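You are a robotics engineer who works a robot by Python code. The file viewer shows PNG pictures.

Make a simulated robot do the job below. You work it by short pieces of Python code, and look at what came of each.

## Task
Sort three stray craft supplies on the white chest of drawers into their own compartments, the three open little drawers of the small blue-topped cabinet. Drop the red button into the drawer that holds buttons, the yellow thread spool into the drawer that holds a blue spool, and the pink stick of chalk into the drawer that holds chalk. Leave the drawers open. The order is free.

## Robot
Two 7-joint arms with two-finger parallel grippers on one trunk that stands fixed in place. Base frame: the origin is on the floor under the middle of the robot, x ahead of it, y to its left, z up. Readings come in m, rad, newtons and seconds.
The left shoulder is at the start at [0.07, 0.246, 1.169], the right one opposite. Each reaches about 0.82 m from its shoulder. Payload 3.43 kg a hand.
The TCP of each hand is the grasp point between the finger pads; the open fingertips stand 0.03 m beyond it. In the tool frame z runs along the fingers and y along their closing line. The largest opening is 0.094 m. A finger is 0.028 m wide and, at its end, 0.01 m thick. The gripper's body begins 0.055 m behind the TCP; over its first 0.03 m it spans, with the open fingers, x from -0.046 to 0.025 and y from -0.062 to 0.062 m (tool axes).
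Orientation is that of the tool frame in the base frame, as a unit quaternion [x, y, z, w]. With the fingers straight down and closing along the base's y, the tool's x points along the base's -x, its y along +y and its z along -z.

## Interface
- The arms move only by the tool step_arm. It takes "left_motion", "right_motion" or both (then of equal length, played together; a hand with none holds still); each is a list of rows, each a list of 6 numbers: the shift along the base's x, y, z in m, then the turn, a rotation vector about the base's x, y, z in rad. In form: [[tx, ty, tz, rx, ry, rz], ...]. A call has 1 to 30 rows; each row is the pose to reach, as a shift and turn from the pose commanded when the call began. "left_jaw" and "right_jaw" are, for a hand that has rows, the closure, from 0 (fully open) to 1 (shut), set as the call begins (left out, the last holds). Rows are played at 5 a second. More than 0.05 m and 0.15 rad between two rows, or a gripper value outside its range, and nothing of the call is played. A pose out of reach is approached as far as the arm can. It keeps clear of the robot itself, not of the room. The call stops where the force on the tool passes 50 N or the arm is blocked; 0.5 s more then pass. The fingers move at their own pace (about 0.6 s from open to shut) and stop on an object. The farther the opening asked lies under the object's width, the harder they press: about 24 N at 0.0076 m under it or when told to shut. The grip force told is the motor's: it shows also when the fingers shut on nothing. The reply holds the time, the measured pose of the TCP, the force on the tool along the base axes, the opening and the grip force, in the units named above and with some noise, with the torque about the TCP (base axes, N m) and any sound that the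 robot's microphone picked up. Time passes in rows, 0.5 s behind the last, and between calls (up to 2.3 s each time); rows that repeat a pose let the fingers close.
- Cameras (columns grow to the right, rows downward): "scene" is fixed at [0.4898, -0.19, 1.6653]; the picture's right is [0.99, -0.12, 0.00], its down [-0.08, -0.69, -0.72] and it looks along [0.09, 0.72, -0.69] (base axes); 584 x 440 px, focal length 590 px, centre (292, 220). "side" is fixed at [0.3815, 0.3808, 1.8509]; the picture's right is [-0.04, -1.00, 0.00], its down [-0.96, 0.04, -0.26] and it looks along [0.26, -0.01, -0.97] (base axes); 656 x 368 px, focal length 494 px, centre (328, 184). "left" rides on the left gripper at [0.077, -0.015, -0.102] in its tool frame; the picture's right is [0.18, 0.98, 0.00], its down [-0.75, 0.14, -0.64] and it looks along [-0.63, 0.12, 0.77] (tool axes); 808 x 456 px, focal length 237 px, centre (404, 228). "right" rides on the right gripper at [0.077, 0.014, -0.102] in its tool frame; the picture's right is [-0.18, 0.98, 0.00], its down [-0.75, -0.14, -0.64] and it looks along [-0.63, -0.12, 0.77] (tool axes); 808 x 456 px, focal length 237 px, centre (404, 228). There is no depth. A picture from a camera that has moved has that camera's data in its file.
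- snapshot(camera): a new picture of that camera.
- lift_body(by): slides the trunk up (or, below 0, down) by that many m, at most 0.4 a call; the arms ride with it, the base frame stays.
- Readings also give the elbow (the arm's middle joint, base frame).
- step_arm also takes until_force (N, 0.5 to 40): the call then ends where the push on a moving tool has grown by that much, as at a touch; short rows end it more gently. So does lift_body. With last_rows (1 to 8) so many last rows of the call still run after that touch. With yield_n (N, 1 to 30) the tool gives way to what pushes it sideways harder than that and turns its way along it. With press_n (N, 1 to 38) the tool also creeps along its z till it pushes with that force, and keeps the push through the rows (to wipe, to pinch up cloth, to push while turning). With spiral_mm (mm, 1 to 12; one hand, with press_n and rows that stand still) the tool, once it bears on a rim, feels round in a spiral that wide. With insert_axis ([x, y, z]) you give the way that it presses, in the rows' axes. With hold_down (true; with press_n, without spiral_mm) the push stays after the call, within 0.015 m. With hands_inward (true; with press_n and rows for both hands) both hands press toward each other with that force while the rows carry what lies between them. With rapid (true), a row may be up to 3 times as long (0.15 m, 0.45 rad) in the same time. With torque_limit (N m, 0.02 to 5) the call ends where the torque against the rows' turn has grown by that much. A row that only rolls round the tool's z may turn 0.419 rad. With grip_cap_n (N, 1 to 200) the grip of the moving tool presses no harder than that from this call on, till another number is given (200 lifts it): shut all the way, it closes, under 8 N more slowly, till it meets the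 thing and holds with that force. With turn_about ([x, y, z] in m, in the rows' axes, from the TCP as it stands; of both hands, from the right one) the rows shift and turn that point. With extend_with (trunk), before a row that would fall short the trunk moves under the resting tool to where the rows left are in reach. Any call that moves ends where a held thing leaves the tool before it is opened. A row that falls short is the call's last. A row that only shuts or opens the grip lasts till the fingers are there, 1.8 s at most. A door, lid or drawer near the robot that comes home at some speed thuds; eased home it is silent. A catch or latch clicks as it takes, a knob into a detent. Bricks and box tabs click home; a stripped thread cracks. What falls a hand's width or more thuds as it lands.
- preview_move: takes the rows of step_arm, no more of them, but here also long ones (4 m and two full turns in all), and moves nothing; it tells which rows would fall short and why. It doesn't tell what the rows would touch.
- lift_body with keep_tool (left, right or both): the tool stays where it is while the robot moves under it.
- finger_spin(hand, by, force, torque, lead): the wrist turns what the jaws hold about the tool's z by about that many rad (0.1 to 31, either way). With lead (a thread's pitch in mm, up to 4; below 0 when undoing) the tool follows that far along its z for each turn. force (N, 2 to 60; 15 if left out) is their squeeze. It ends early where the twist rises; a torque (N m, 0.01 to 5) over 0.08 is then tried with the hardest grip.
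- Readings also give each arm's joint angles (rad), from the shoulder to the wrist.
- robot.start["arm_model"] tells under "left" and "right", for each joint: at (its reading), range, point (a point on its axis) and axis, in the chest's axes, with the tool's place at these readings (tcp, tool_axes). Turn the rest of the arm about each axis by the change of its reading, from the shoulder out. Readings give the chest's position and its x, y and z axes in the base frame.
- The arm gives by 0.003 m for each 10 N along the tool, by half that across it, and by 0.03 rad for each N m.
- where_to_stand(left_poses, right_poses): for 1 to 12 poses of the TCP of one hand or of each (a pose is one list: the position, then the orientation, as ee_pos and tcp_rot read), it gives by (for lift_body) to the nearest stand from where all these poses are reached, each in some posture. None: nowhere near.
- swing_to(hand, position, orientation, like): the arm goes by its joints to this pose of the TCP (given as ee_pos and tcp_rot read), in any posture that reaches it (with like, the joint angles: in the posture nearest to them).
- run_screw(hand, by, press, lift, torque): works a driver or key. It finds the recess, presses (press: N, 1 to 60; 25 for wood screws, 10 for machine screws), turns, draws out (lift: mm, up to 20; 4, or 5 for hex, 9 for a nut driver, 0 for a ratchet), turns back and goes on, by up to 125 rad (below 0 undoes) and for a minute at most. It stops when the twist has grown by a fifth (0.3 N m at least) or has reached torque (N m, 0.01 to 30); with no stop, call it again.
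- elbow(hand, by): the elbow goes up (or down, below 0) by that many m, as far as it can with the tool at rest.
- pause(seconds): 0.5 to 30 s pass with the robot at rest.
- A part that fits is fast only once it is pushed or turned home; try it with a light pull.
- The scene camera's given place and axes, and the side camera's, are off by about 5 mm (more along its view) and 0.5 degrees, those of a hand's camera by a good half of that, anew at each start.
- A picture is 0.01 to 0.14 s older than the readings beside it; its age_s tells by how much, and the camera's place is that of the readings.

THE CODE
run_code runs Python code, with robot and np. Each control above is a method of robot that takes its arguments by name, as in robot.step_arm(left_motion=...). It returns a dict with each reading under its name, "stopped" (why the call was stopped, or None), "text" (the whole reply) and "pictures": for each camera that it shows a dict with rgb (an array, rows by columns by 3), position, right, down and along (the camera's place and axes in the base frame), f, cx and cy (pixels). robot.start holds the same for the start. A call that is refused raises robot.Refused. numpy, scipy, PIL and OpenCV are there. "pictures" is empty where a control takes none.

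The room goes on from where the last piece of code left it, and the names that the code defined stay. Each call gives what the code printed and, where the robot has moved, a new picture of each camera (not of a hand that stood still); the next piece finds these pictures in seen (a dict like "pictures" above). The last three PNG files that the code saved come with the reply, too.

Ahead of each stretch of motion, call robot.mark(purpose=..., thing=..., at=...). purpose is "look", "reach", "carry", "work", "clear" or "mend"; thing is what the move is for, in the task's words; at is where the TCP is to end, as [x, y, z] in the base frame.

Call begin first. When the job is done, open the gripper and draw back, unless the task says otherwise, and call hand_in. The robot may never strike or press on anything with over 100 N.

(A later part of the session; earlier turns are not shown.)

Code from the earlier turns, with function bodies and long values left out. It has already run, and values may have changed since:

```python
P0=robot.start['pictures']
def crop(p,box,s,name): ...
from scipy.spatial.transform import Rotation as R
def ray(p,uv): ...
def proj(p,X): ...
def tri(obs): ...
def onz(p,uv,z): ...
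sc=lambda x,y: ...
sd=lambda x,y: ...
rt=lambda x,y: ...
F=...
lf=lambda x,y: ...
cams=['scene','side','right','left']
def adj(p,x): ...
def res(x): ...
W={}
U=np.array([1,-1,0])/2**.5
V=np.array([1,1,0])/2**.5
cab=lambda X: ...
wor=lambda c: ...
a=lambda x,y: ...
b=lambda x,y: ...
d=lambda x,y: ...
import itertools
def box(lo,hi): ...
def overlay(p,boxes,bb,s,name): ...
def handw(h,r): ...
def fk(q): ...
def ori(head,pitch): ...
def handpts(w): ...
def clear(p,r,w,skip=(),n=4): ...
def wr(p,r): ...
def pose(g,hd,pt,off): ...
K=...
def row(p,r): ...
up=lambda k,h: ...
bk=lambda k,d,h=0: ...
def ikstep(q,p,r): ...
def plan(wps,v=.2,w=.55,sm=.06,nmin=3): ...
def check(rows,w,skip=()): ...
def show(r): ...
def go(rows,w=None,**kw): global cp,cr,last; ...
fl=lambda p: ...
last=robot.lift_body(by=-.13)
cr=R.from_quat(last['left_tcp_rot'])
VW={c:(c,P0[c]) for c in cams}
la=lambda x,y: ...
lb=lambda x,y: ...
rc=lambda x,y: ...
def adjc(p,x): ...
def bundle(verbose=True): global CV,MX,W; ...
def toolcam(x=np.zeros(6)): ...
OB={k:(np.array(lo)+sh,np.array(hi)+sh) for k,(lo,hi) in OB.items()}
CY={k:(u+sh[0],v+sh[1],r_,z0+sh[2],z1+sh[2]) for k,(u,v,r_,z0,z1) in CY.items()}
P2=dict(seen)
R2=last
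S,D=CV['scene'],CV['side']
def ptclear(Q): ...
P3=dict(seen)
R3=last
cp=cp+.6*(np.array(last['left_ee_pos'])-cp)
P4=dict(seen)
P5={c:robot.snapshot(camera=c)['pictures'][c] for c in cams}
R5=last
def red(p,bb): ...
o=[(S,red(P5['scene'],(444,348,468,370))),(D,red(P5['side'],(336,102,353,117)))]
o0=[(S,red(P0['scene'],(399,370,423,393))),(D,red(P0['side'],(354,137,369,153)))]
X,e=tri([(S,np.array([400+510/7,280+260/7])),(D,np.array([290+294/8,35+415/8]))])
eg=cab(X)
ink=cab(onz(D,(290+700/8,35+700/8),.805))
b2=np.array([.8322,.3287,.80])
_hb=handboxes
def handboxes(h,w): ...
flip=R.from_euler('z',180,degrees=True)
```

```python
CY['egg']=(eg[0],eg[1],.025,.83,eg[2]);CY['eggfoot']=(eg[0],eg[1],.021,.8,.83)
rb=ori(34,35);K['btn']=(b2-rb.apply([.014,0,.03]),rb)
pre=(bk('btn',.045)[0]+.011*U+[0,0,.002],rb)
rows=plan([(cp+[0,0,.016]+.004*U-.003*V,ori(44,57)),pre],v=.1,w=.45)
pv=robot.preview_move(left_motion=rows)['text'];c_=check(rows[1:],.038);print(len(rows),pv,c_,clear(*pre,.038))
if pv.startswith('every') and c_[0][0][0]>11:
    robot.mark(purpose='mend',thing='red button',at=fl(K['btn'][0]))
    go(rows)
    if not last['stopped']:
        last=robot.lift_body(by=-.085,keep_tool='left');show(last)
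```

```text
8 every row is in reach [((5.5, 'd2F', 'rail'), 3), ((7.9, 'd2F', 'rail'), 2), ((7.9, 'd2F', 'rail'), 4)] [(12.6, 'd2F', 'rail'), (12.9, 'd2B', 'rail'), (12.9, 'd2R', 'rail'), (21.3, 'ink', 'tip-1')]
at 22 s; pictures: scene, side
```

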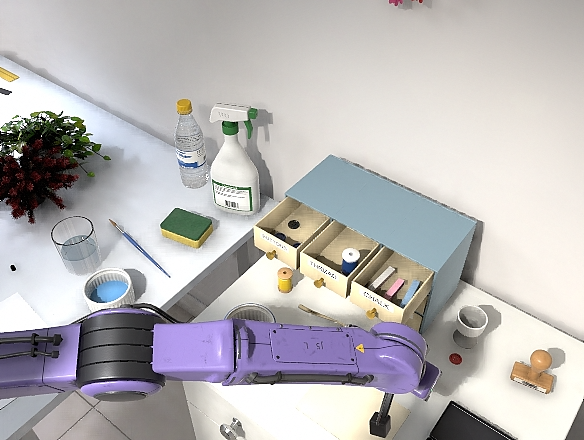

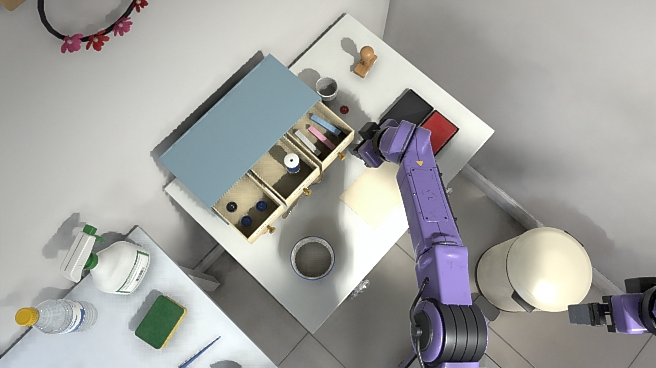

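```python
rows=plan([(cp+[0,0,.016]+.024*U+.002*V,ori(42,52)),pre],v=.1,w=.45)
pv=robot.preview_move(left_motion=rows)['text'];c_=check(rows[1:],.038);print(len(rows),pv,c_,check(rows[:1],.038))
if pv.startswith('every') and c_[0][0][0]>10:
    robot.mark(purpose='mend',thing='red button',at=fl(K['btn'][0]))
    go(rows)
    if not last['stopped']:
        last=robot.lift_body(by=-.085,keep_tool='left');show(last)
```

```text
7 every row is in reach [((3.7, 'ink', 'tip-1'), 2), ((6.4, 'ink', 'tip-1'), 1), ((11.7, 'd2F', 'rail'), 3)] [((4.1, 'table', 'tip-1'), 0)]
at 22 s; pictures: scene, side
```

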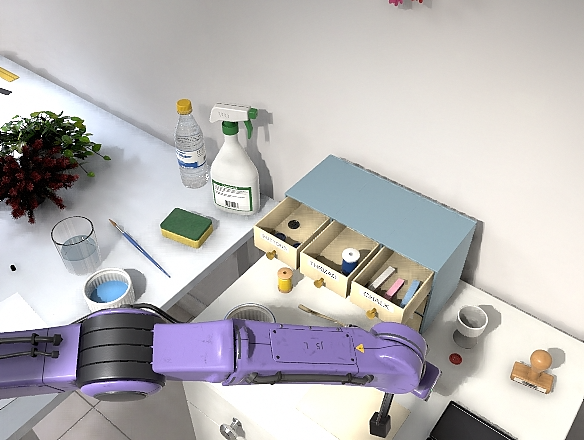

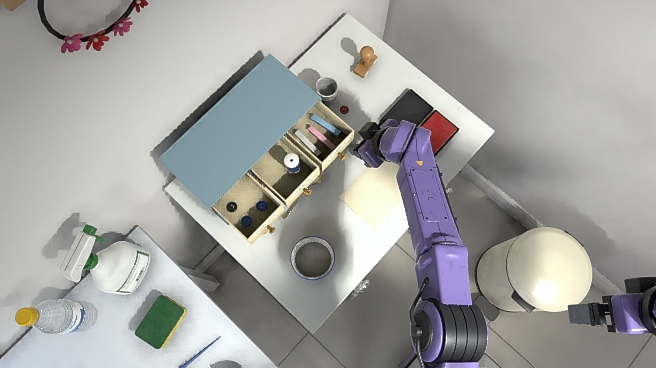

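```python
best=None
for dz,du,dv,hd,pt in itertools.product((.014,.022),(.012,.02),(-.012,0),(44,),(44,50)):
    rw=plan([(cp+[0,0,dz]+du*U+dv*V,ori(hd,pt)),pre],v=.1,w=.45);c_=check(rw[1:],.038)
    if best is None or c_[0][0][0]>best[0]: best=(c_[0][0][0],rw,c_,(dz,du,dv,hd,pt))
rows=best[1];pv=robot.preview_move(left_motion=rows)['text'];print(best[2:],pv,check(rows[:1],.038))
if pv.startswith('every') and best[0]>10:
    robot.mark(purpose='mend',thing='red button',at=fl(K['btn'][0]))
    go(rows)
    if not last['stopped']:
        last=robot.lift_body(by=-.085,keep_tool='left');show(last)
```

```text
([((10.2, 'd2F', 'rail'), 3), ((11.4, 'd2F', 'rail'), 4), ((11.4, 'ink', 'tip-1'), 2)], (0.022, 0.012, -0.012, 44, 50)) every row is in reach [((4.9, 'table', 'tip-1'), 0)]
{'stopped': None, 'clock': 23.5, 'left_ee_pos': [0.7939, 0.2914, 0.8571], 'left_contact_force': [-0.2, -0.1, 0.1], 'left_gripper_width': 0.0382, 'left_finger_force': 0.0, 'left_elbow': [0.349, 0.1748, 1.0753], 'chest position': [-0.0001, -0.0008, 1.0383]} []
err mm [-1.8023  0.3426  0.6136] deg [-0.0921  0.1803  0.0665]
{'stopped': None, 'clock': 25.4, 'left_ee_pos': [0.795, 0.2913, 0.8584], 'left_contact_force': [0.0, -0.1, 1.0], 'left_gripper_width': 0.0382, 'left_finger_force': 0.1, 'left_elbow': [0.3367, 0.1765, 1.0384], 'chest position': [0.0008, 0.0006, 0.9527]} []
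err mm [-0.7023  0.2426  1.9136] deg [-0.1089  0.0689 -0.0968]
at 25 s; pictures: scene, right, left, side
```

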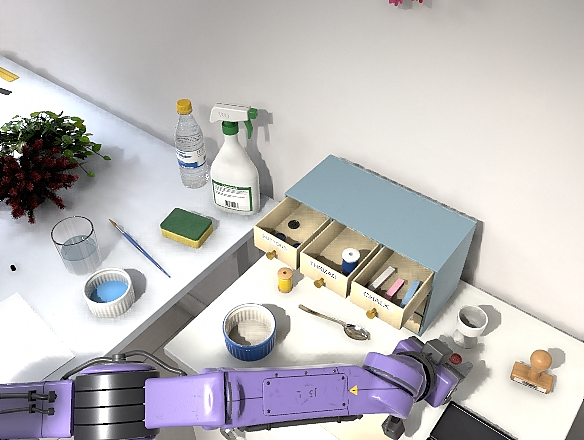

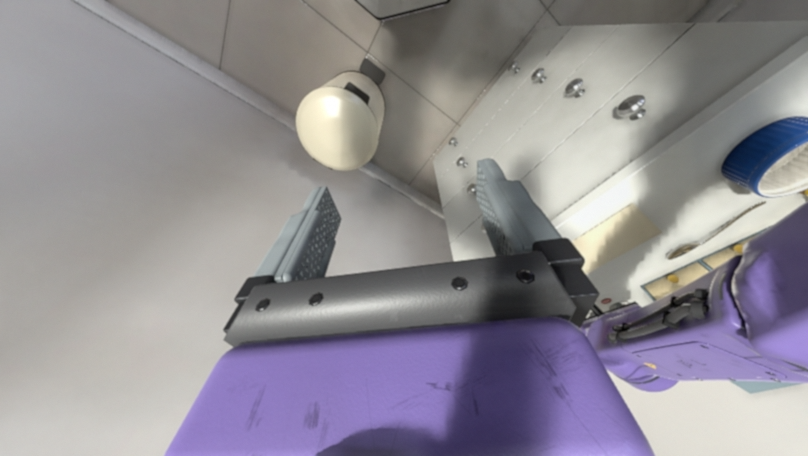

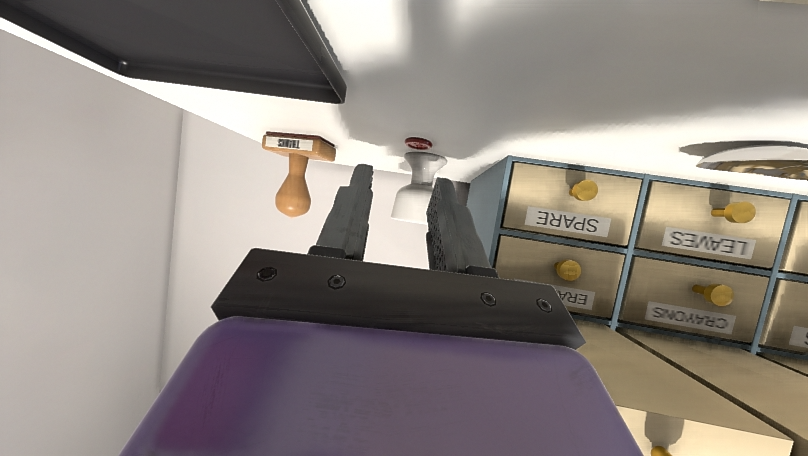

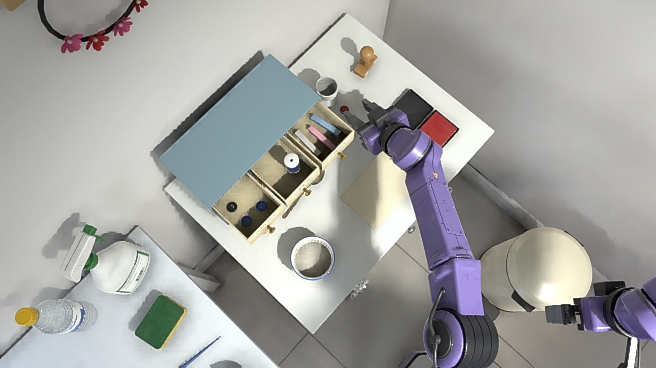

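```python
P6=dict(seen);R6=last
L6=adjc(P6['left'],MX['left']);uv=red(P6['left'],(398,130,440,156));print(uv,[onz(L6,uv,z) for z in(.801,.802,.803)],proj(L6,b2+[0,0,.002]))
print(tri([(L6,uv),(D,o[1][1]),(S,o[0][1])]))
crop(P6['left'],(380,120,460,180),14,'a.png')
overlay(dict(D,rgb=P6['side']['rgb']),handw('left',R6)[6:],(315,80,415,170),12,'b.png')
```

```text
[418.8368 143.1182] [array([0.8301, 0.3276, 0.801 ]), array([0.8274, 0.3252, 0.802 ]), array([0.8247, 0.3228, 0.803 ])] [417.7351 145.266 ]
(array([0.8339, 0.3295, 0.8006]), [[-1.5, 0.8], [-0.5, 0.3], [-0.0, 0.4]])
at 25 s; pictures: a.png, b.png
```

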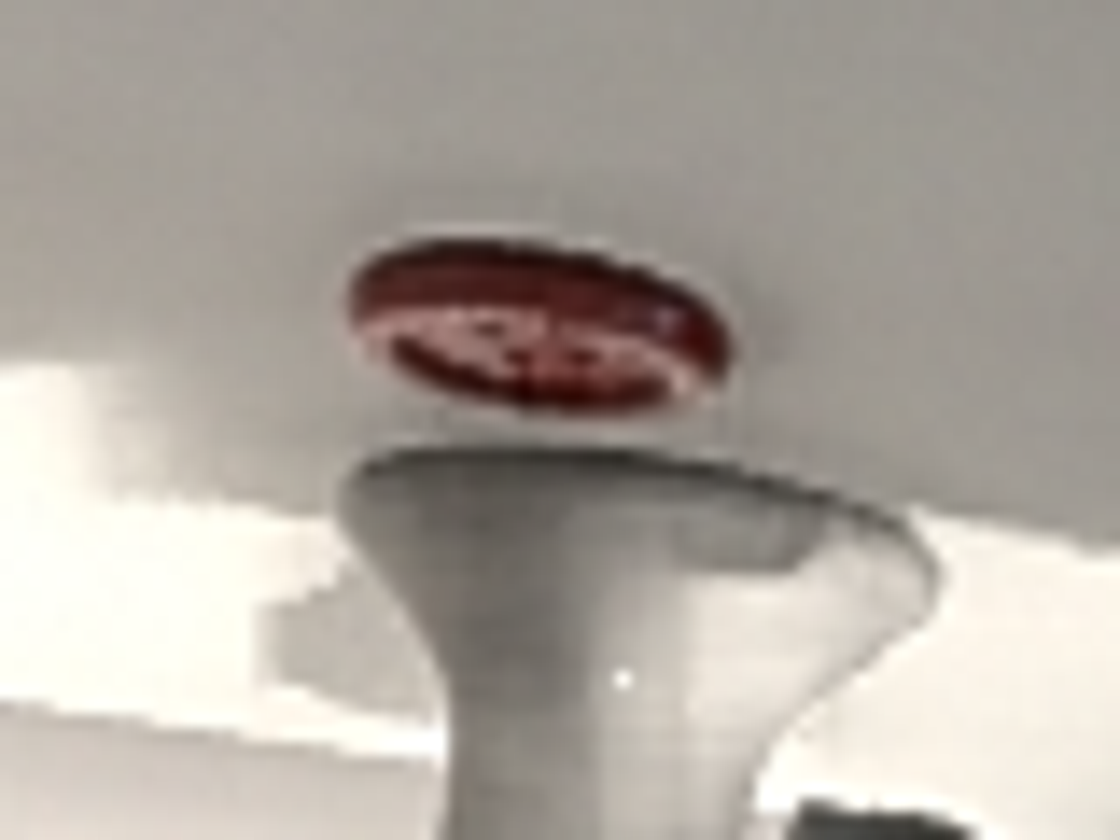

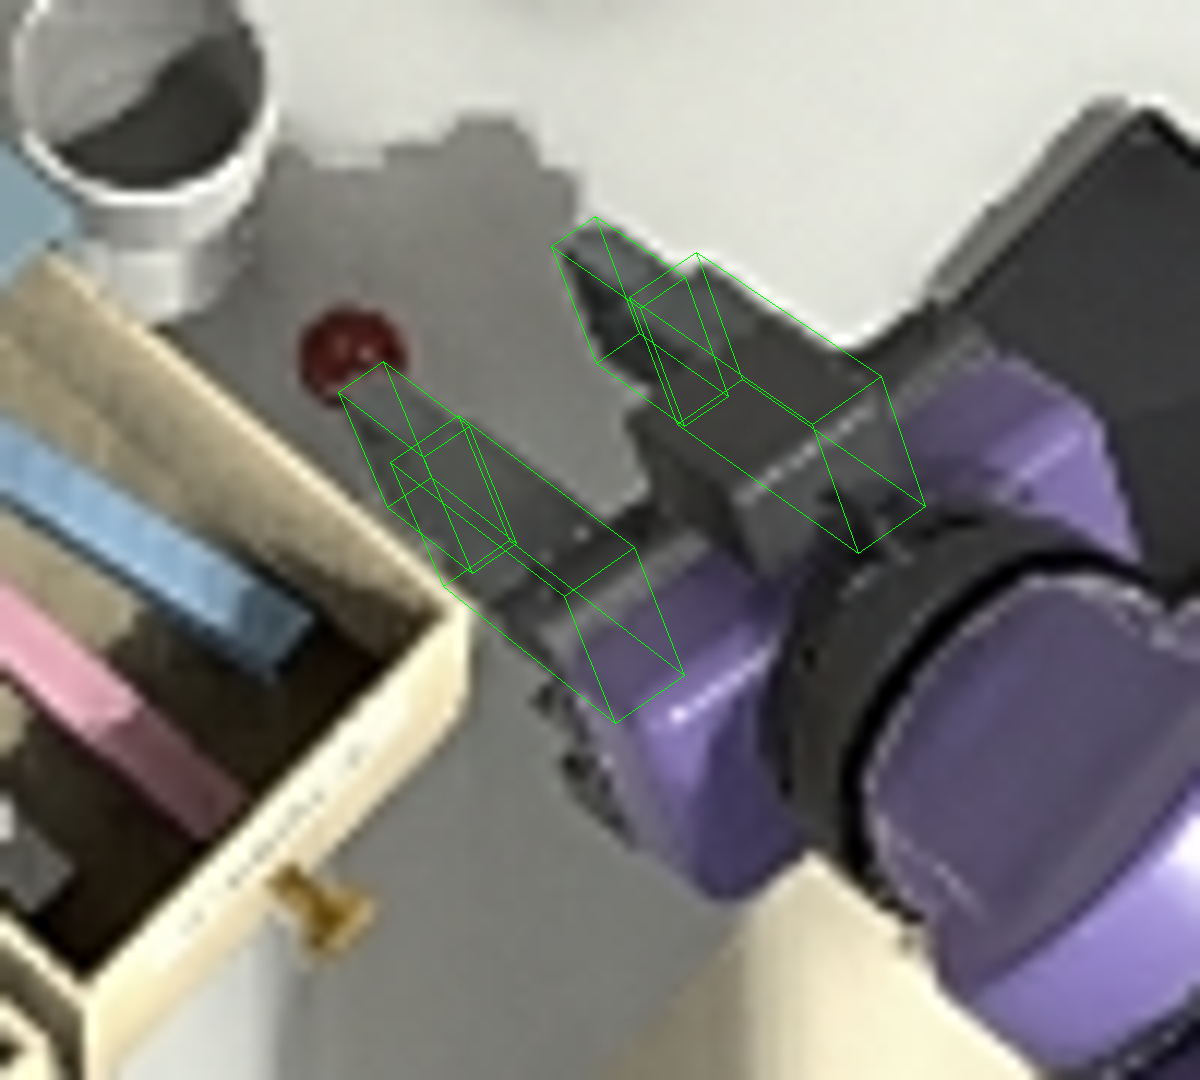

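```python
b2=np.array([.8326,.329,.80])
cp=cp+.7*(np.array(last['left_ee_pos'])-cp)
pg=b2+[0,0,-.003]-rb.apply([.014,0,.03])
rows=plan([(pg+[-.003,-.002,.011],rb),(pg,rb)],v=.06);print(check(rows,.038,('table',)),robot.preview_move(left_motion=rows)['text'])
go(rows,until_force=3);print('corner',np.array(last['left_ee_pos'])+R.from_quat(last['left_tcp_rot']).apply([.014,0,.03]),last['left_joint angles'])
p=robot.snapshot(camera='left')['pictures']['left'];crop(p,(360,135,460,210),12,'a.png')
p=robot.snapshot(camera='side')['pictures']['side'];overlay(dict(D,rgb=p['rgb']),handw('left',last)[6::2],(320,85,380,135),16,'b.png')
```

```text
[((7.2, 'd2B', 'body'), 4), ((7.6, 'd2F', 'body'), 3), ((8.2, 'd2B', 'body'), 5)] every row is in reach
{'stopped': "stopped in row 6 (left hand): the force on the tool changed by as much as was asked; the commanded pose now lies on the row's line, as far along as the tool got", 'clock': 28.3, 'left_ee_pos': [0.8156, 0.3199, 0.8283], 'left_contact_force': [-0.1, 0.1, 0.1], 'left_gripper_width': 0.0382, 'left_finger_force': 0.1, 'left_elbow': [0.3552, 0.2165, 0.9928], 'chest position': [0.0008, 0.0006, 0.9528]} []
err mm [0. 0. 0.] deg [0. 0. 0.]
corner [0.8293 0.3291 0.7996] [1.799, -0.155, -0.476, 0.532, -0.099, -0.674, 1.173]
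at 28 s; pictures: scene, left, side, a.png, b.png
```

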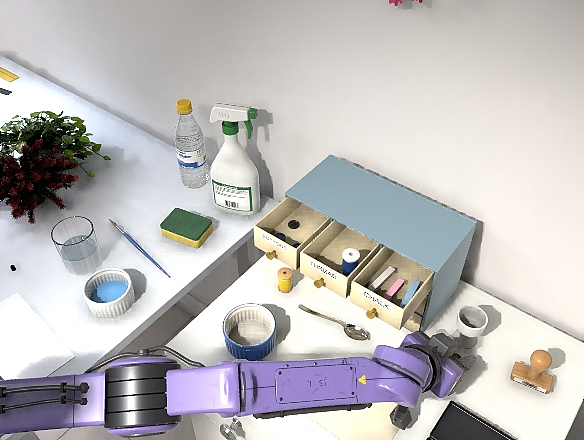

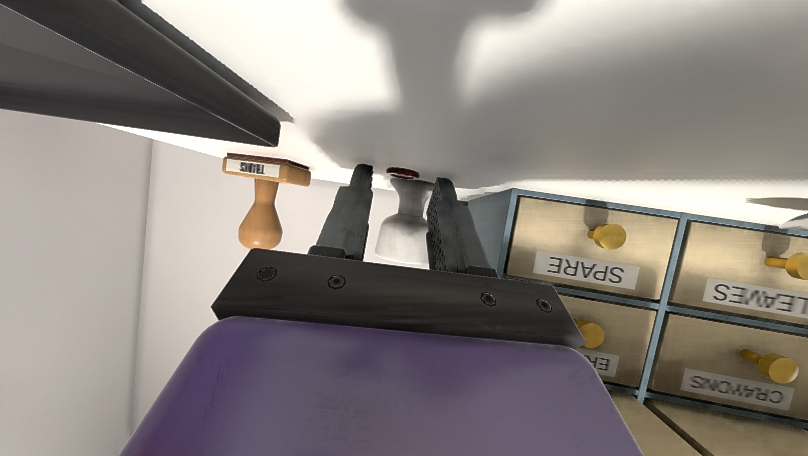

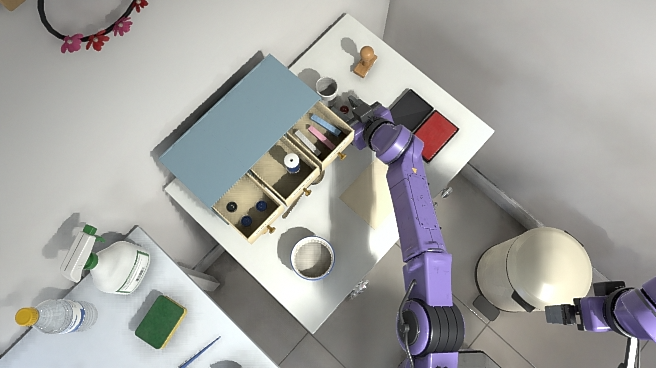

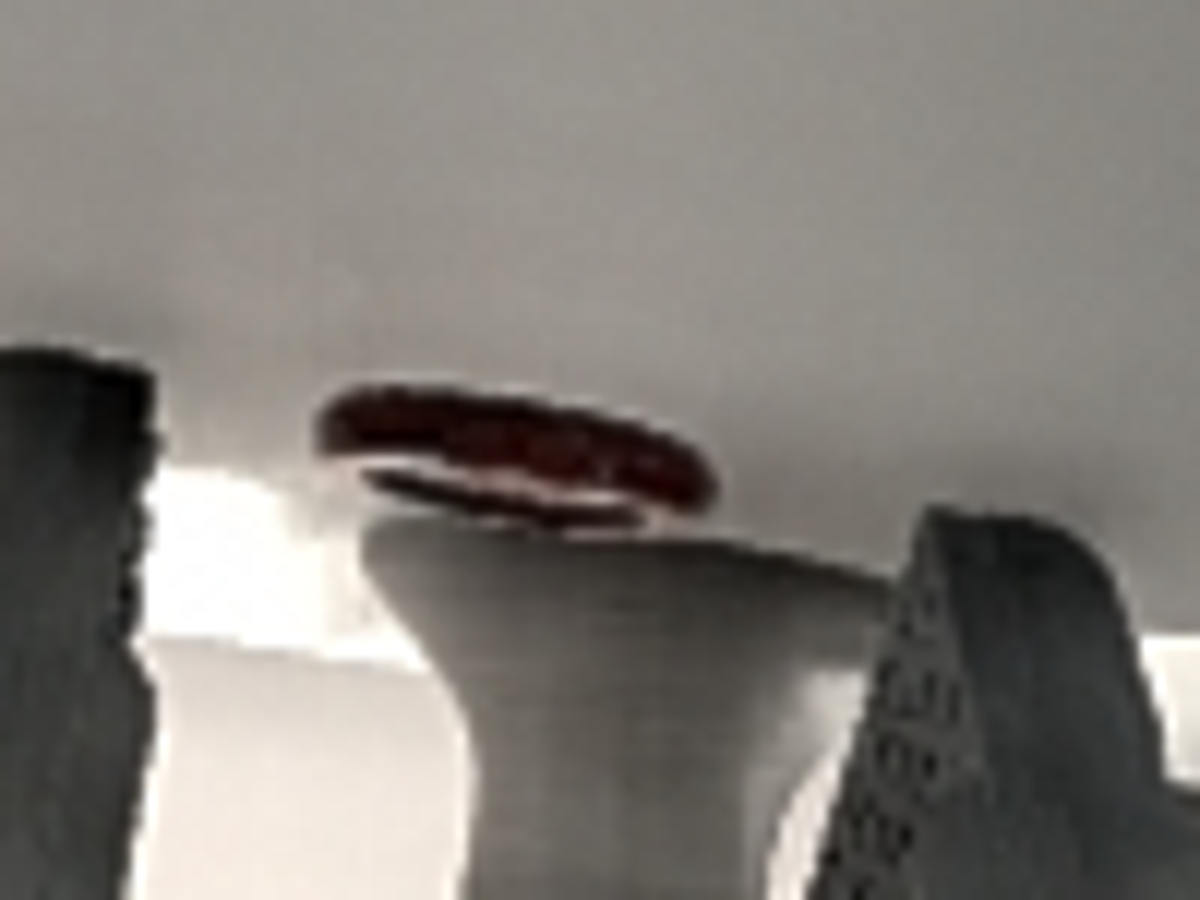

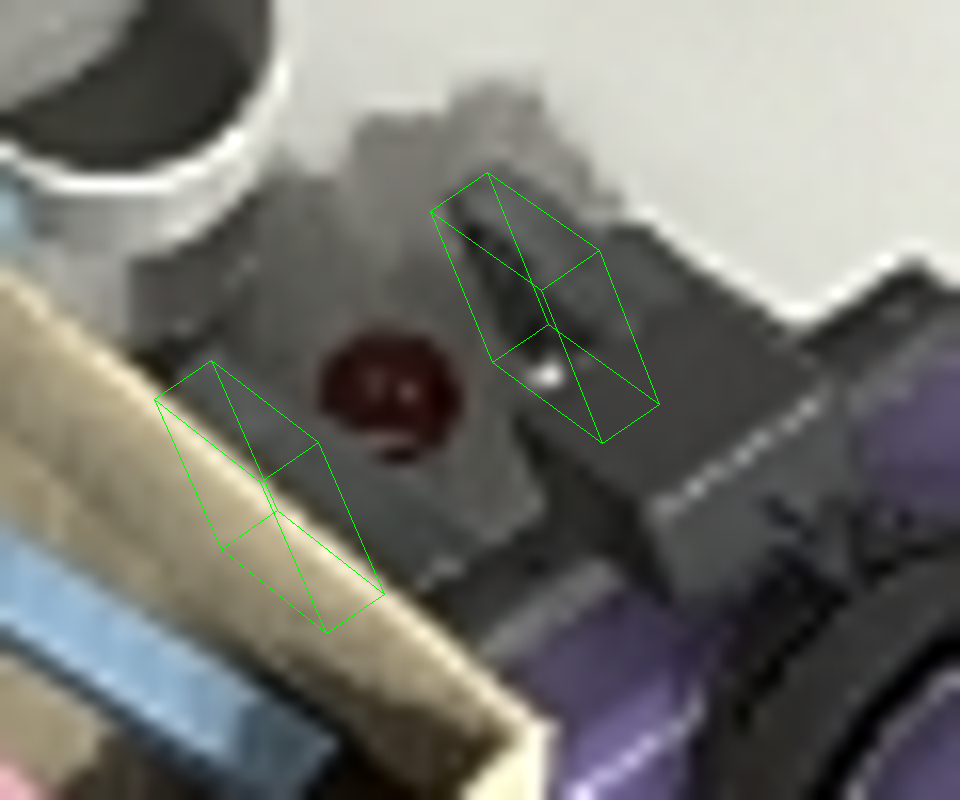

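```python
corner=lambda:np.array(last['left_ee_pos'])+R.from_quat(last['left_tcp_rot']).apply([.014,0,.03])
go([[.0025,.0003,.0002,0,0,0],[.0045,.0005,0,0,0,0]]);print(corner())
hv=np.array([np.cos(np.radians(34)),np.sin(np.radians(34)),0]);al=(corner()-b2)@hv;print('along',al)
if -.0007<al<.003 and corner()[2]<.8008:
    go([[0]*6],0,grip_cap_n=10);print(corner())
p=robot.snapshot(camera='left')['pictures']['left'];crop(p,(360,135,460,210),12,'a.png')
```

```text
{'stopped': None, 'clock': 29.1, 'left_ee_pos': [0.8201, 0.3201, 0.828], 'left_contact_force': [0.8, 0.4, 0.4], 'left_gripper_width': 0.0382, 'left_finger_force': 0.0, 'left_elbow': [0.3603, 0.2192, 0.9812], 'chest position': [0.001, 0.0008, 0.9528]} []
err mm [ 0.  -0.3 -0.3] deg [0. 0. 0.]
[0.8338 0.3293 0.7993]
along 0.0011527620831495017
{'stopped': None, 'clock': 30.2, 'left_ee_pos': [0.8201, 0.32, 0.8281], 'left_contact_force': [-0.4, 0.2, 0.6], 'left_gripper_width': 0.021, 'left_finger_force': 6.2, 'left_elbow': [0.3596, 0.2252, 0.9792], 'chest position': [0.0008, 0.0006, 0.9528]} []
err mm [ 0.  -0.4 -0.2] deg [0. 0. 0.]
[0.8338 0.3292 0.7994]
at 30 s; pictures: scene, left, side, a.png
```

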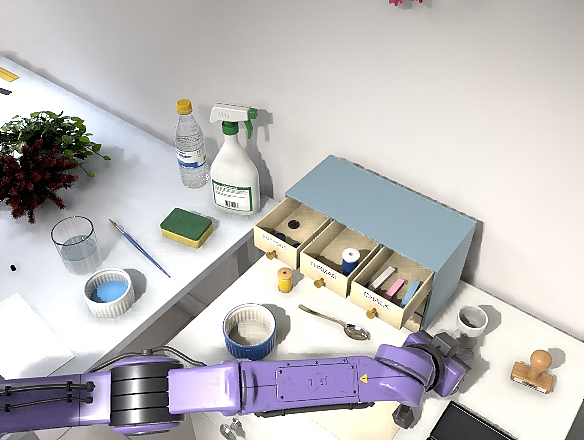

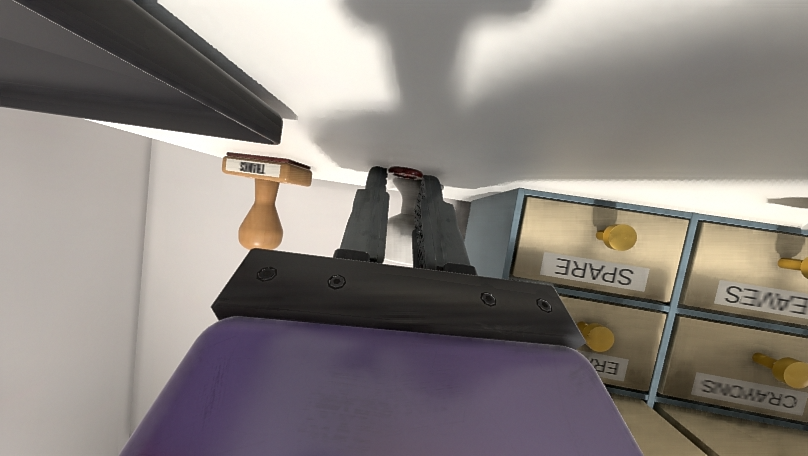

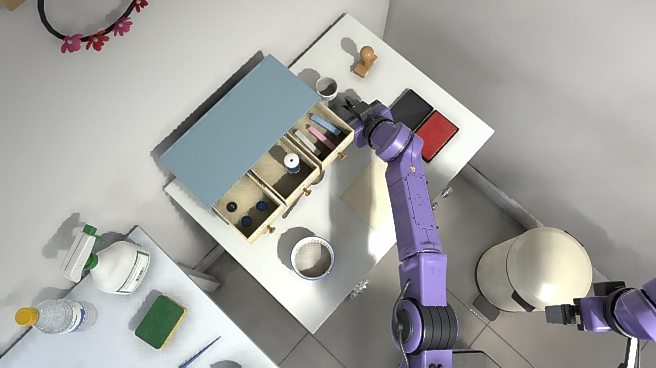

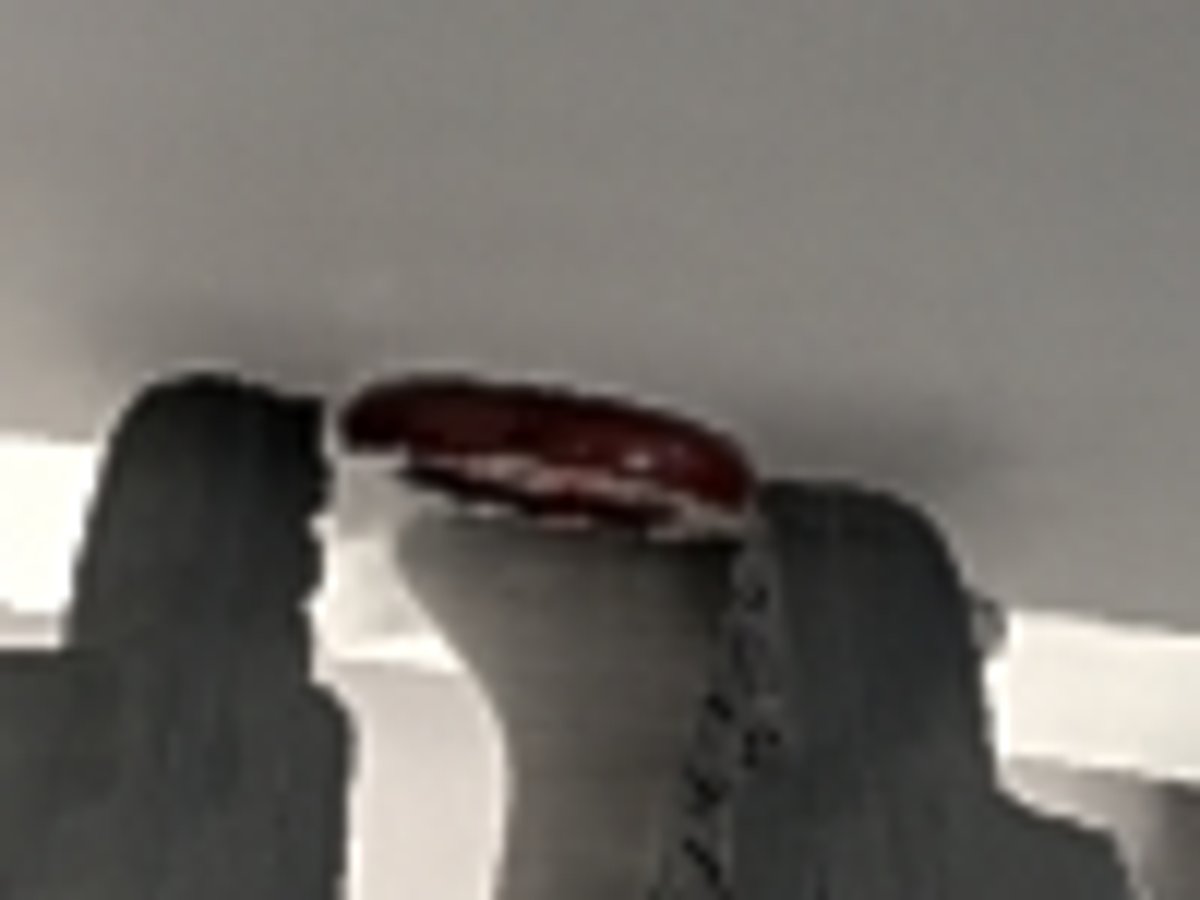

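```python
bT=cr.inv().apply(b2+[0,0,.002]-cp);bT[1]=0;print(bT)
r1=ori(40,58);p1=wor([.053,-.031,.934])-r1.apply(bT);print(clear(p1,r1,.03))
cand={}
for i,(bb,du,hd,pt) in enumerate([(.06,.012,32,46),(.05,.016,30,46),(.07,.012,25,48),(.08,.01,20,50)]):
    a1=cp+[0,0,.012]-.008*hv+.002*U
    a2=cp+[0,0,.04]-.045*hv+.013*U
    a3=np.r_[(cp-bb*hv+du*U)[:2],1.035]-.02*V
    rows=plan([(a1,cr),(a2,cr),(a3,ori(hd,pt)),(wor([.17,-.09,1.045]),ori(35,56)),(p1+[0,0,.07]-.015*V,r1)],v=.17,sm=.03);cand[i]=rows
    print(len(rows),robot.preview_move(left_motion=rows+[row(p1,r1)])['text'],check(rows,.021))
```

```text
[0.0128 0.     0.0275]
[(1.9, 'cab', 'tip1'), (5.5, 'd0R', 'fin-1'), (10.3, 'd0B', 'tip1'), (15.9, 'd1L', 'fin-1')]
18 every row is in reach [((9.4, 'table', 'tip1'), 0), ((11.4, 'd2B', 'rail'), 1), ((14.4, 'd2F', 'rail'), 2)]
18 every row is in reach [((9.5, 'd2F', 'body'), 0), ((11.4, 'd2B', 'rail'), 1), ((14.6, 'd2F', 'rail'), 2)]
18 every row is in reach [((9.4, 'table', 'tip1'), 0), ((11.4, 'd2B', 'rail'), 1), ((14.0, 'd2F', 'rail'), 2)]
18 every row is in reach [((9.4, 'table', 'tip1'), 0), ((11.3, 'd2B', 'rail'), 1), ((13.4, 'd2F', 'rail'), 3)]
at 30 s; pictures: scene, side
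```

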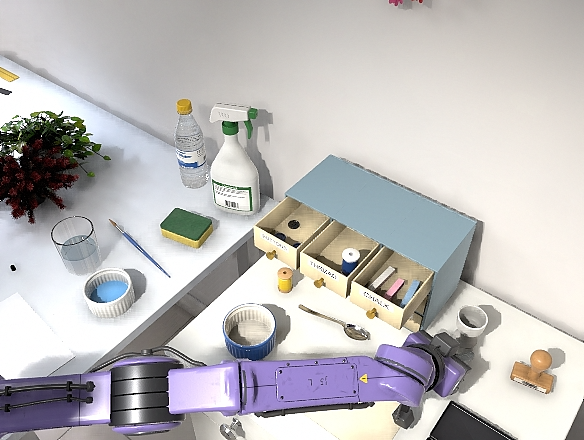

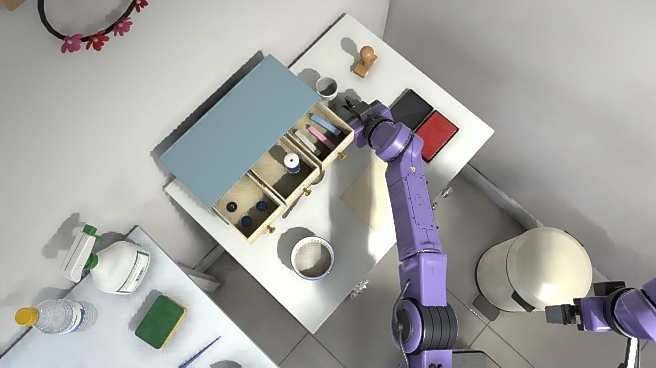

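```python
r1=ori(43,58);p1=wor([.049,-.036,.933])-r1.apply(bT)
robot.mark(purpose='carry',thing='red button',at=fl(p1))
go(cand[0])
```

```text
{'stopped': None, 'clock': 34.3, 'left_ee_pos': [0.584, 0.5164, 1.0327], 'left_contact_force': [-1.0, 0.1, -0.3], 'left_gripper_width': 0.021, 'left_finger_force': 9.3, 'left_elbow': [0.202, 0.3137, 1.2038], 'chest position': [0.0008, 0.0008, 0.9528]} []
err mm [-0.6814 -0.2896 -1.4308] deg [ 0.016   0.0314 -0.218 ]
at 34 s; pictures: scene, left, side
```

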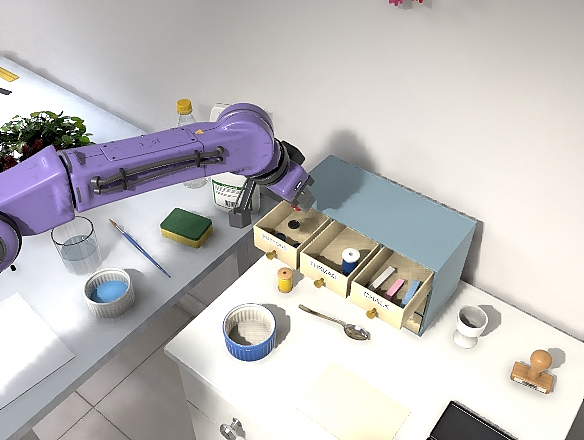

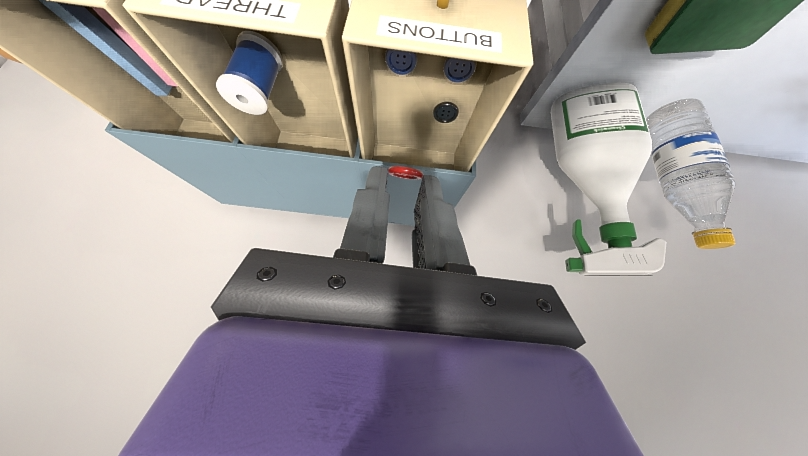

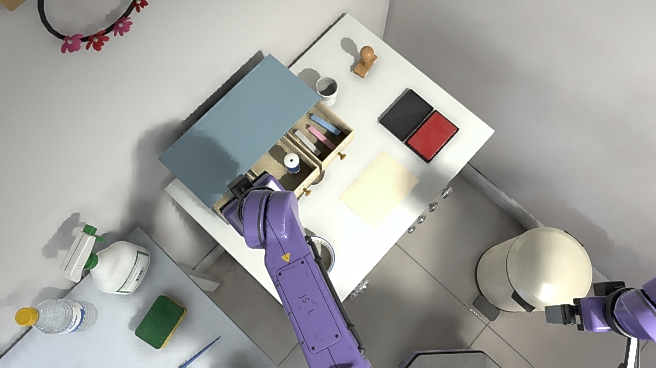

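```python
P7=dict(seen);R7=last
rows=plan([(p1+[0,0,.03]-.008*V,r1),(p1,r1)],v=.1);print(check(rows,.021),clear(p1,r1,.03))
go(rows)
if not last['stopped'] and np.linalg.norm(last['left_contact_force'])<3:
    robot.mark(purpose='clear',thing='red button',at=fl(p1+[0,0,.065]-.018*V))
    go([[0]*6],.031)
    rows=plan([(cp+[0,0,.065]-.018*V,r1)],v=.17);print(check(rows,.031));go(rows)
```

```text
[((8.3, 'cab', 'tip1'), 5), ((10.0, 'cab', 'tip1'), 4), ((13.4, 'cab', 'tip1'), 3)] [(8.1, 'cab', 'tip1'), (9.3, 'd0B', 'tip1'), (9.8, 'd0R', 'fin-1'), (14.2, 'd0L', 'fin1')]
{'stopped': None, 'clock': 35.9, 'left_ee_pos': [0.5893, 0.5269, 0.9638], 'left_contact_force': [0.5, 0.3, -0.9], 'left_gripper_width': 0.021, 'left_finger_force': 9.4, 'left_elbow': [0.2196, 0.3171, 1.1945], 'chest position': [0.0008, 0.0007, 0.9528]} []
err mm [0.2461 0.4577 0.6692] deg [ 0.0104  0.0795 -0.1542]
{'stopped': None, 'clock': 36.5, 'left_ee_pos': [0.5895, 0.5269, 0.9631], 'left_contact_force': [0.5, -0.6, 0.7], 'left_gripper_width': 0.031, 'left_finger_force': 0.2, 'left_elbow': [0.2203, 0.3143, 1.1921], 'chest position': [0.0008, 0.0007, 0.9528]} []
err mm [ 0.4461  0.4577 -0.0308] deg [ 0.0104  0.0795 -0.1542]
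[((9.8, 'd0R', 'fin-1'), 0), ((14.3, 'd0R', 'tip-1'), 1), ((22.7, 'd0R', 'tip-1'), 2)]
{'stopped': None, 'clock': 37.8, 'left_ee_pos': [0.5765, 0.5135, 1.0283], 'left_contact_force': [-0.1, 0.0, -0.5], 'left_gripper_width': 0.031, 'left_finger_force': 0.0, 'left_elbow': [0.1956, 0.3094, 1.2083], 'chest position': [0.0009, 0.0006, 0.9531]} []
err mm [ 0.174  -0.2144  0.1692] deg [ 0.0104  0.0795 -0.1542]
at 38 s; pictures: scene, left, side
```

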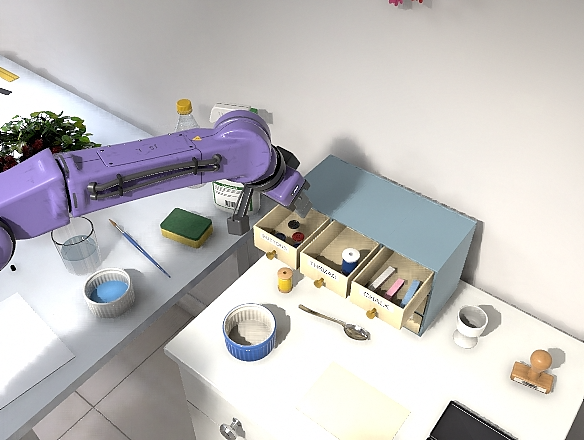

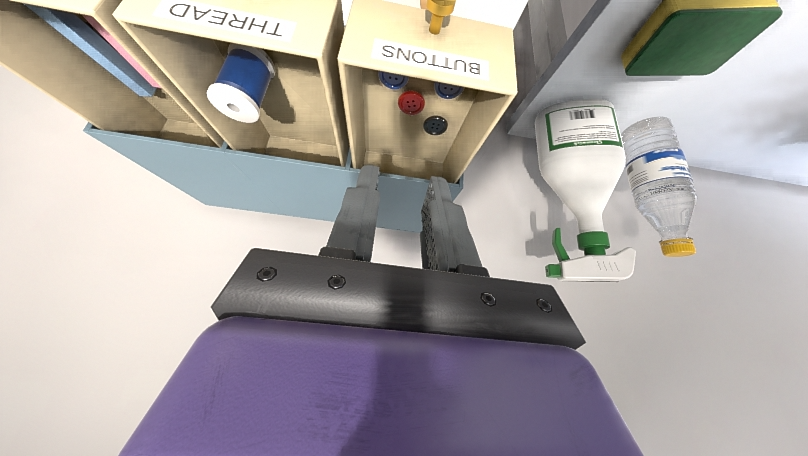

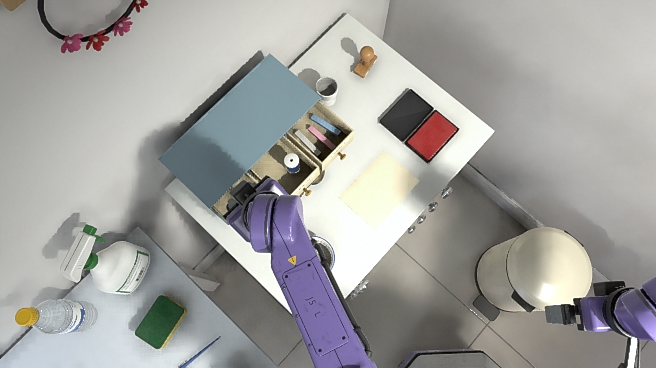

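```python
P8=dict(seen);R8=last
VW['l3']=('left',P3['left']);VW['l4']=('left',P4['left']);VW['l7']=('left',P7['left'])
a3=lambda x,y:('l3',np.array([320+x/5,y/5]));b3=lambda x,y:('l3',np.array([540+x/5,20+y/5]));b4=lambda x,y:('l4',np.array([590+x/6,120+y/6]))
F['spooltop']+=[b3(442,292),b4(634,866)];F['bluespooltop']+=[a3(948,842),('l7',np.array([240.3,97.3]))]
F['paperBL']+=[b4(147,138)];F['cabFLbot']+=[b4(383,742)];F['topFL']+=[b3(513,1049)];F['topFR']+=[a3(102,902)];F['d1FLbot']+=[b3(1056,476)]
F['button']+=[('l4',np.array([406.6,153.8]))]
bundle(False)
for k in('spooltop','bluespooltop','d1FLbot','cabFLbot','topFL','kleaves','paperBL'):print(k,W[k],cab(W[k]))
for n,uv in dict(d1FL=b3(1229,750),d1FR=b3(637,620),d2FL=b3(581,607),d2FR=a3(990,565)).items(): print(n,cab(onz(CV['l3'],uv[1],.9665)))
o_,d_=ray(CV['l4'],b4(277,790)[1]);t_=(.0465-cab(o_)[0])/(d_@U);print('flowers knob face',cab(o_+t_*d_))
print('spool dia',np.linalg.norm(onz(CV['l3'],b3(541,240)[1],W['spooltop'][2])-W['spooltop'])*2)
print('now',proj(CV['scene'],W['spooltop']))
print('jar',onz(CV['scene'],(80,262),.75),'rim',onz(CV['scene'],(72,230),.84),'spray',cab(onz(CV['scene'],(235,214),.75)))
crop(P8['scene'],(265,255,305,300),18,'a.png')
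sp=W['spooltop'].copy()
OB['kl0']=(np.array([.039,-.019,.813]),np.array([.054,0,.829]));OB['kl0b']=(np.array([.039,-.019,.869]),np.array([.054,0,.885]))
OB['t2']=(np.array([-1,-.6,.7]),np.array([-.137,.15,.755]));OB['sponge']=(np.array([-.3,-.08,.7]),np.array([-.185,.01,.785]))
for hd in(-45,-40,-35):
  for pt in(25,28,31):
    r=ori(hd,pt);p=np.r_[sp[:2],.831]-r.apply([0,0,.018]);print(hd,pt,clear(p,r,.046,(),5))
```

```text
{'scene': array([ 0.0001,  0.0011,  0.0164, -0.0064,  0.0046,  0.0027]), 'side': array([ 0.0001,  0.0002,  0.0027, -0.0038, -0.0021,  0.0001]), 'right': array([-0.0003, -0.0002, -0.0047, -0.0003, -0.0025, -0.0009]), 'left': array([-0.0003, -0.    , -0.0018,  0.0001,  0.005 , -0.0004])}
spooltop [0.5682 0.5181 0.843 ] [ 0.0401 -0.0604  0.843 ]
bluespooltop [0.6655 0.4394 0.9638] [ 0.1645 -0.0472  0.9638]
d1FLbot [0.5173 0.5213 0.9177] [ 0.0018 -0.0941  0.9177]
cabFLbot [0.5788 0.5905 0.8008] [-0.0037 -0.0017  0.8008]
topFL [0.5781 0.5878 0.9721] [-0.0022 -0.0041  0.9721]
kleaves [0.6727 0.4742 0.8205] [ 0.145  -0.0175  0.8205]
paperBL [0.6292 0.3495 0.8019] [ 0.2024 -0.1364  0.8019]
d1FL [ 0.0051 -0.0955  0.9665]
d1FR [ 0.0943 -0.0956  0.9665]
d2FL [ 0.1022 -0.0957  0.9665]
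d2FR [ 0.1894 -0.0946  0.9665]
flowers knob face [ 0.0465 -0.0184  0.8213]
spool dia 0.026754004672098798
now [284.8964 272.7582]
jar [0.1634 0.6797 0.75  ] rim [0.1698 0.6818 0.84  ] spray [-0.2048  0.0698  0.75  ]
-45 25 [(8.4, 'kl0', 'tip1'), (13.2, 'table', 'tip1'), (13.6, 'cab', 'rail'), (19.4, 'kl0b', 'fin1'), (22.9, 'd0B', 'pack')]
-45 28 [(8.4, 'kl0', 'tip1'), (11.0, 'cab', 'rail'), (13.0, 'table', 'tip1'), (18.0, 'd0B', 'pack'), (18.0, 'd0L', 'pack')]
-45 31 [(8.4, 'kl0', 'tip1'), (8.5, 'cab', 'rail'), (12.8, 'table', 'tip1'), (13.4, 'd0B', 'pack'), (13.4, 'd0L', 'pack')]
-40 25 [(7.4, 'kl0', 'tip1'), (13.2, 'table', 'tip1'), (19.8, 'cab', 'rail'), (20.6, 'd0B', 'pack'), (20.6, 'd0F', 'pack')]
-40 28 [(7.4, 'kl0', 'tip1'), (13.0, 'table', 'tip1'), (15.7, 'd0B', 'pack'), (15.7, 'd0L', 'pack'), (15.8, 'd0F', 'pack')]
-40 31 [(7.4, 'kl0', 'tip1'), (11.1, 'd0B', 'pack'), (11.1, 'd0F', 'pack'), (11.1, 'd0L', 'pack'), (12.8, 'table', 'tip1')]
-35 25 [(6.7, 'kl0', 'tip1'), (13.2, 'table', 'tip1'), (18.0, 'd0F', 'pack'), (18.1, 'd0B', 'pack'), (18.1, 'd0L', 'pack')]
-35 28 [(6.7, 'kl0', 'tip1'), (13.0, 'table', 'tip1'), (13.1, 'd0B', 'pack'), (13.1, 'd0F', 'pack'), (13.1, 'd0L', 'pack')]
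-35 31 [(6.7, 'kl0', 'tip1'), (8.4, 'd0B', 'pack'), (8.4, 'd0F', 'pack'), (8.4, 'd0L', 'pack'), (12.8, 'table', 'tip1')]
at 38 s; pictures: a.png
```

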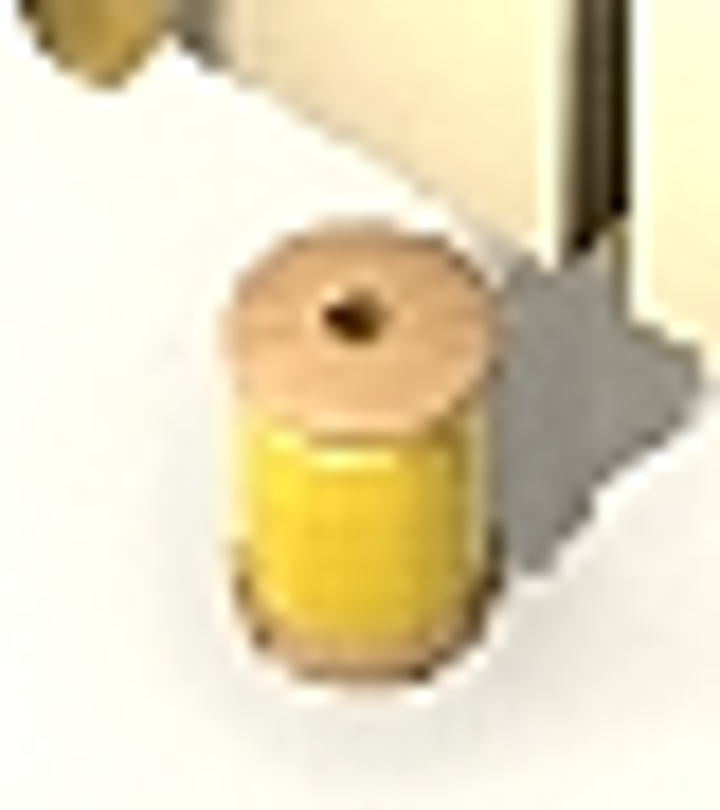

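```python
rs=ori(-41,28);hs=np.array([np.cos(np.radians(-41)),np.sin(np.radians(-41)),0])
ps=np.r_[sp[:2],.831]-rs.apply([0,0,.018]);pre=(ps-.066*hs+[0,0,.016],rs)
CY['yellow']=(*cab(sp)[:2],.014,.8,.843)
rows=plan([(np.r_[(ps-.085*hs)[:2],1.01]-.015*V,ori(-20,40)),(np.r_[(ps-.088*hs)[:2],.89],ori(-40,29)),pre],v=.18,w=.55,sm=.04)
pv=robot.preview_move(left_motion=rows+[row(ps,rs)])['text'];c_=check(rows,.047);print(len(rows),pv,c_)
q=np.array(last['left_joint angles']);CH=np.array(last['chest position'])
for x in rows:
    q,e=ikstep(q,cp+x[:3]-CH,R.from_rotvec(x[3:])*cr)
print(q,fk(q)[2][[3,5]]+CH)
if pv.startswith('every') and c_[0][0][0]>12:
    robot.mark(purpose='reach',thing='yellow thread spool',at=fl(ps));go(rows,.046)
```

```text
17 every row is in reach [((18.4, 'd0F', 'tip-1'), 8), ((18.5, 'd0L', 'tip-1'), 7), ((20.7, 'd0F', 'tip-1'), 6)]
[ 2.7068  0.8545 -0.5983  1.2972  1.2184 -1.4409 -1.6364] [[0.1677 0.476  1.1039]
 [0.3798 0.6819 0.9446]]
{'stopped': None, 'clock': 41.7, 'left_ee_pos': [0.5088, 0.5715, 0.856], 'left_contact_force': [-0.2, -0.4, 0.1], 'left_gripper_width': 0.0455, 'left_finger_force': 0.1, 'left_elbow': [0.1975, 0.4527, 1.1115], 'chest position': [0.0008, 0.0009, 0.953]} []
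err mm [ 2.3588 -0.3318  0.5495] deg [-0.1044 -0.0144  0.2376]
at 42 s; pictures: scene, left, side
```

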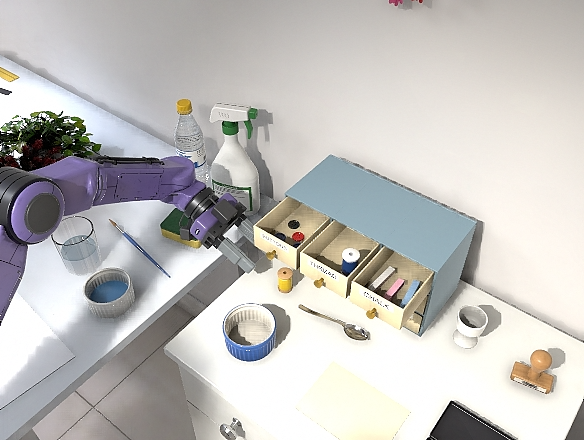

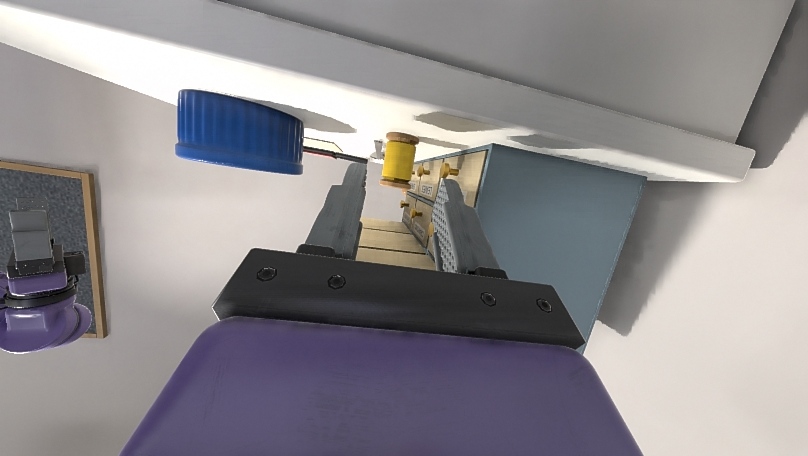

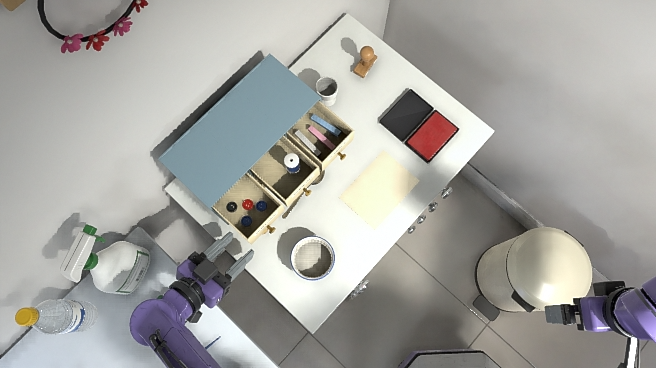

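```python
P9=dict(seen);L9=adjc(P9['left'],MX['left'])
a_=np.asarray(P9['left']['rgb']).astype(float)[125:195,375:420];m=(a_[...,2]<.35*a_[...,1])&(a_[...,1]>.75*a_[...,0])&(a_[...,1]>60);yy,xx=np.nonzero(m);uv=np.array([xx.mean()+375.5,yy.mean()+125.5])
pr=proj(L9,np.r_[sp[:2],.8215]);print(uv,pr)
crop(P9['left'],(350,110,490,230),8,'a.png')
cp=cp+.5*(np.array(last['left_ee_pos'])-cp)
rows=plan([(ps,rs)],v=.06);print(len(rows),check(rows,.046))
if abs(uv[0]-pr[0])<2.5: go(rows)
```

```text
[398.8566 161.0954] [399.5186 161.1458]
8 [((7.6, 'kl0', 'tip1'), 7), ((7.8, 'kl0', 'tip1'), 6), ((8.8, 'kl0', 'tip1'), 5)]
{'stopped': None, 'clock': 43.7, 'left_ee_pos': [0.5564, 0.5292, 0.8389], 'left_contact_force': [0.8, 0.0, 0.6], 'left_gripper_width': 0.0455, 'left_finger_force': 0.1, 'left_elbow': [0.2277, 0.4408, 1.1088], 'chest position': [0.0008, 0.0007, 0.953]} []
err mm [ 0.148   0.6681 -0.5505] deg [-0.233   0.0338  0.0349]
at 44 s; pictures: scene, left, side, a.png
```

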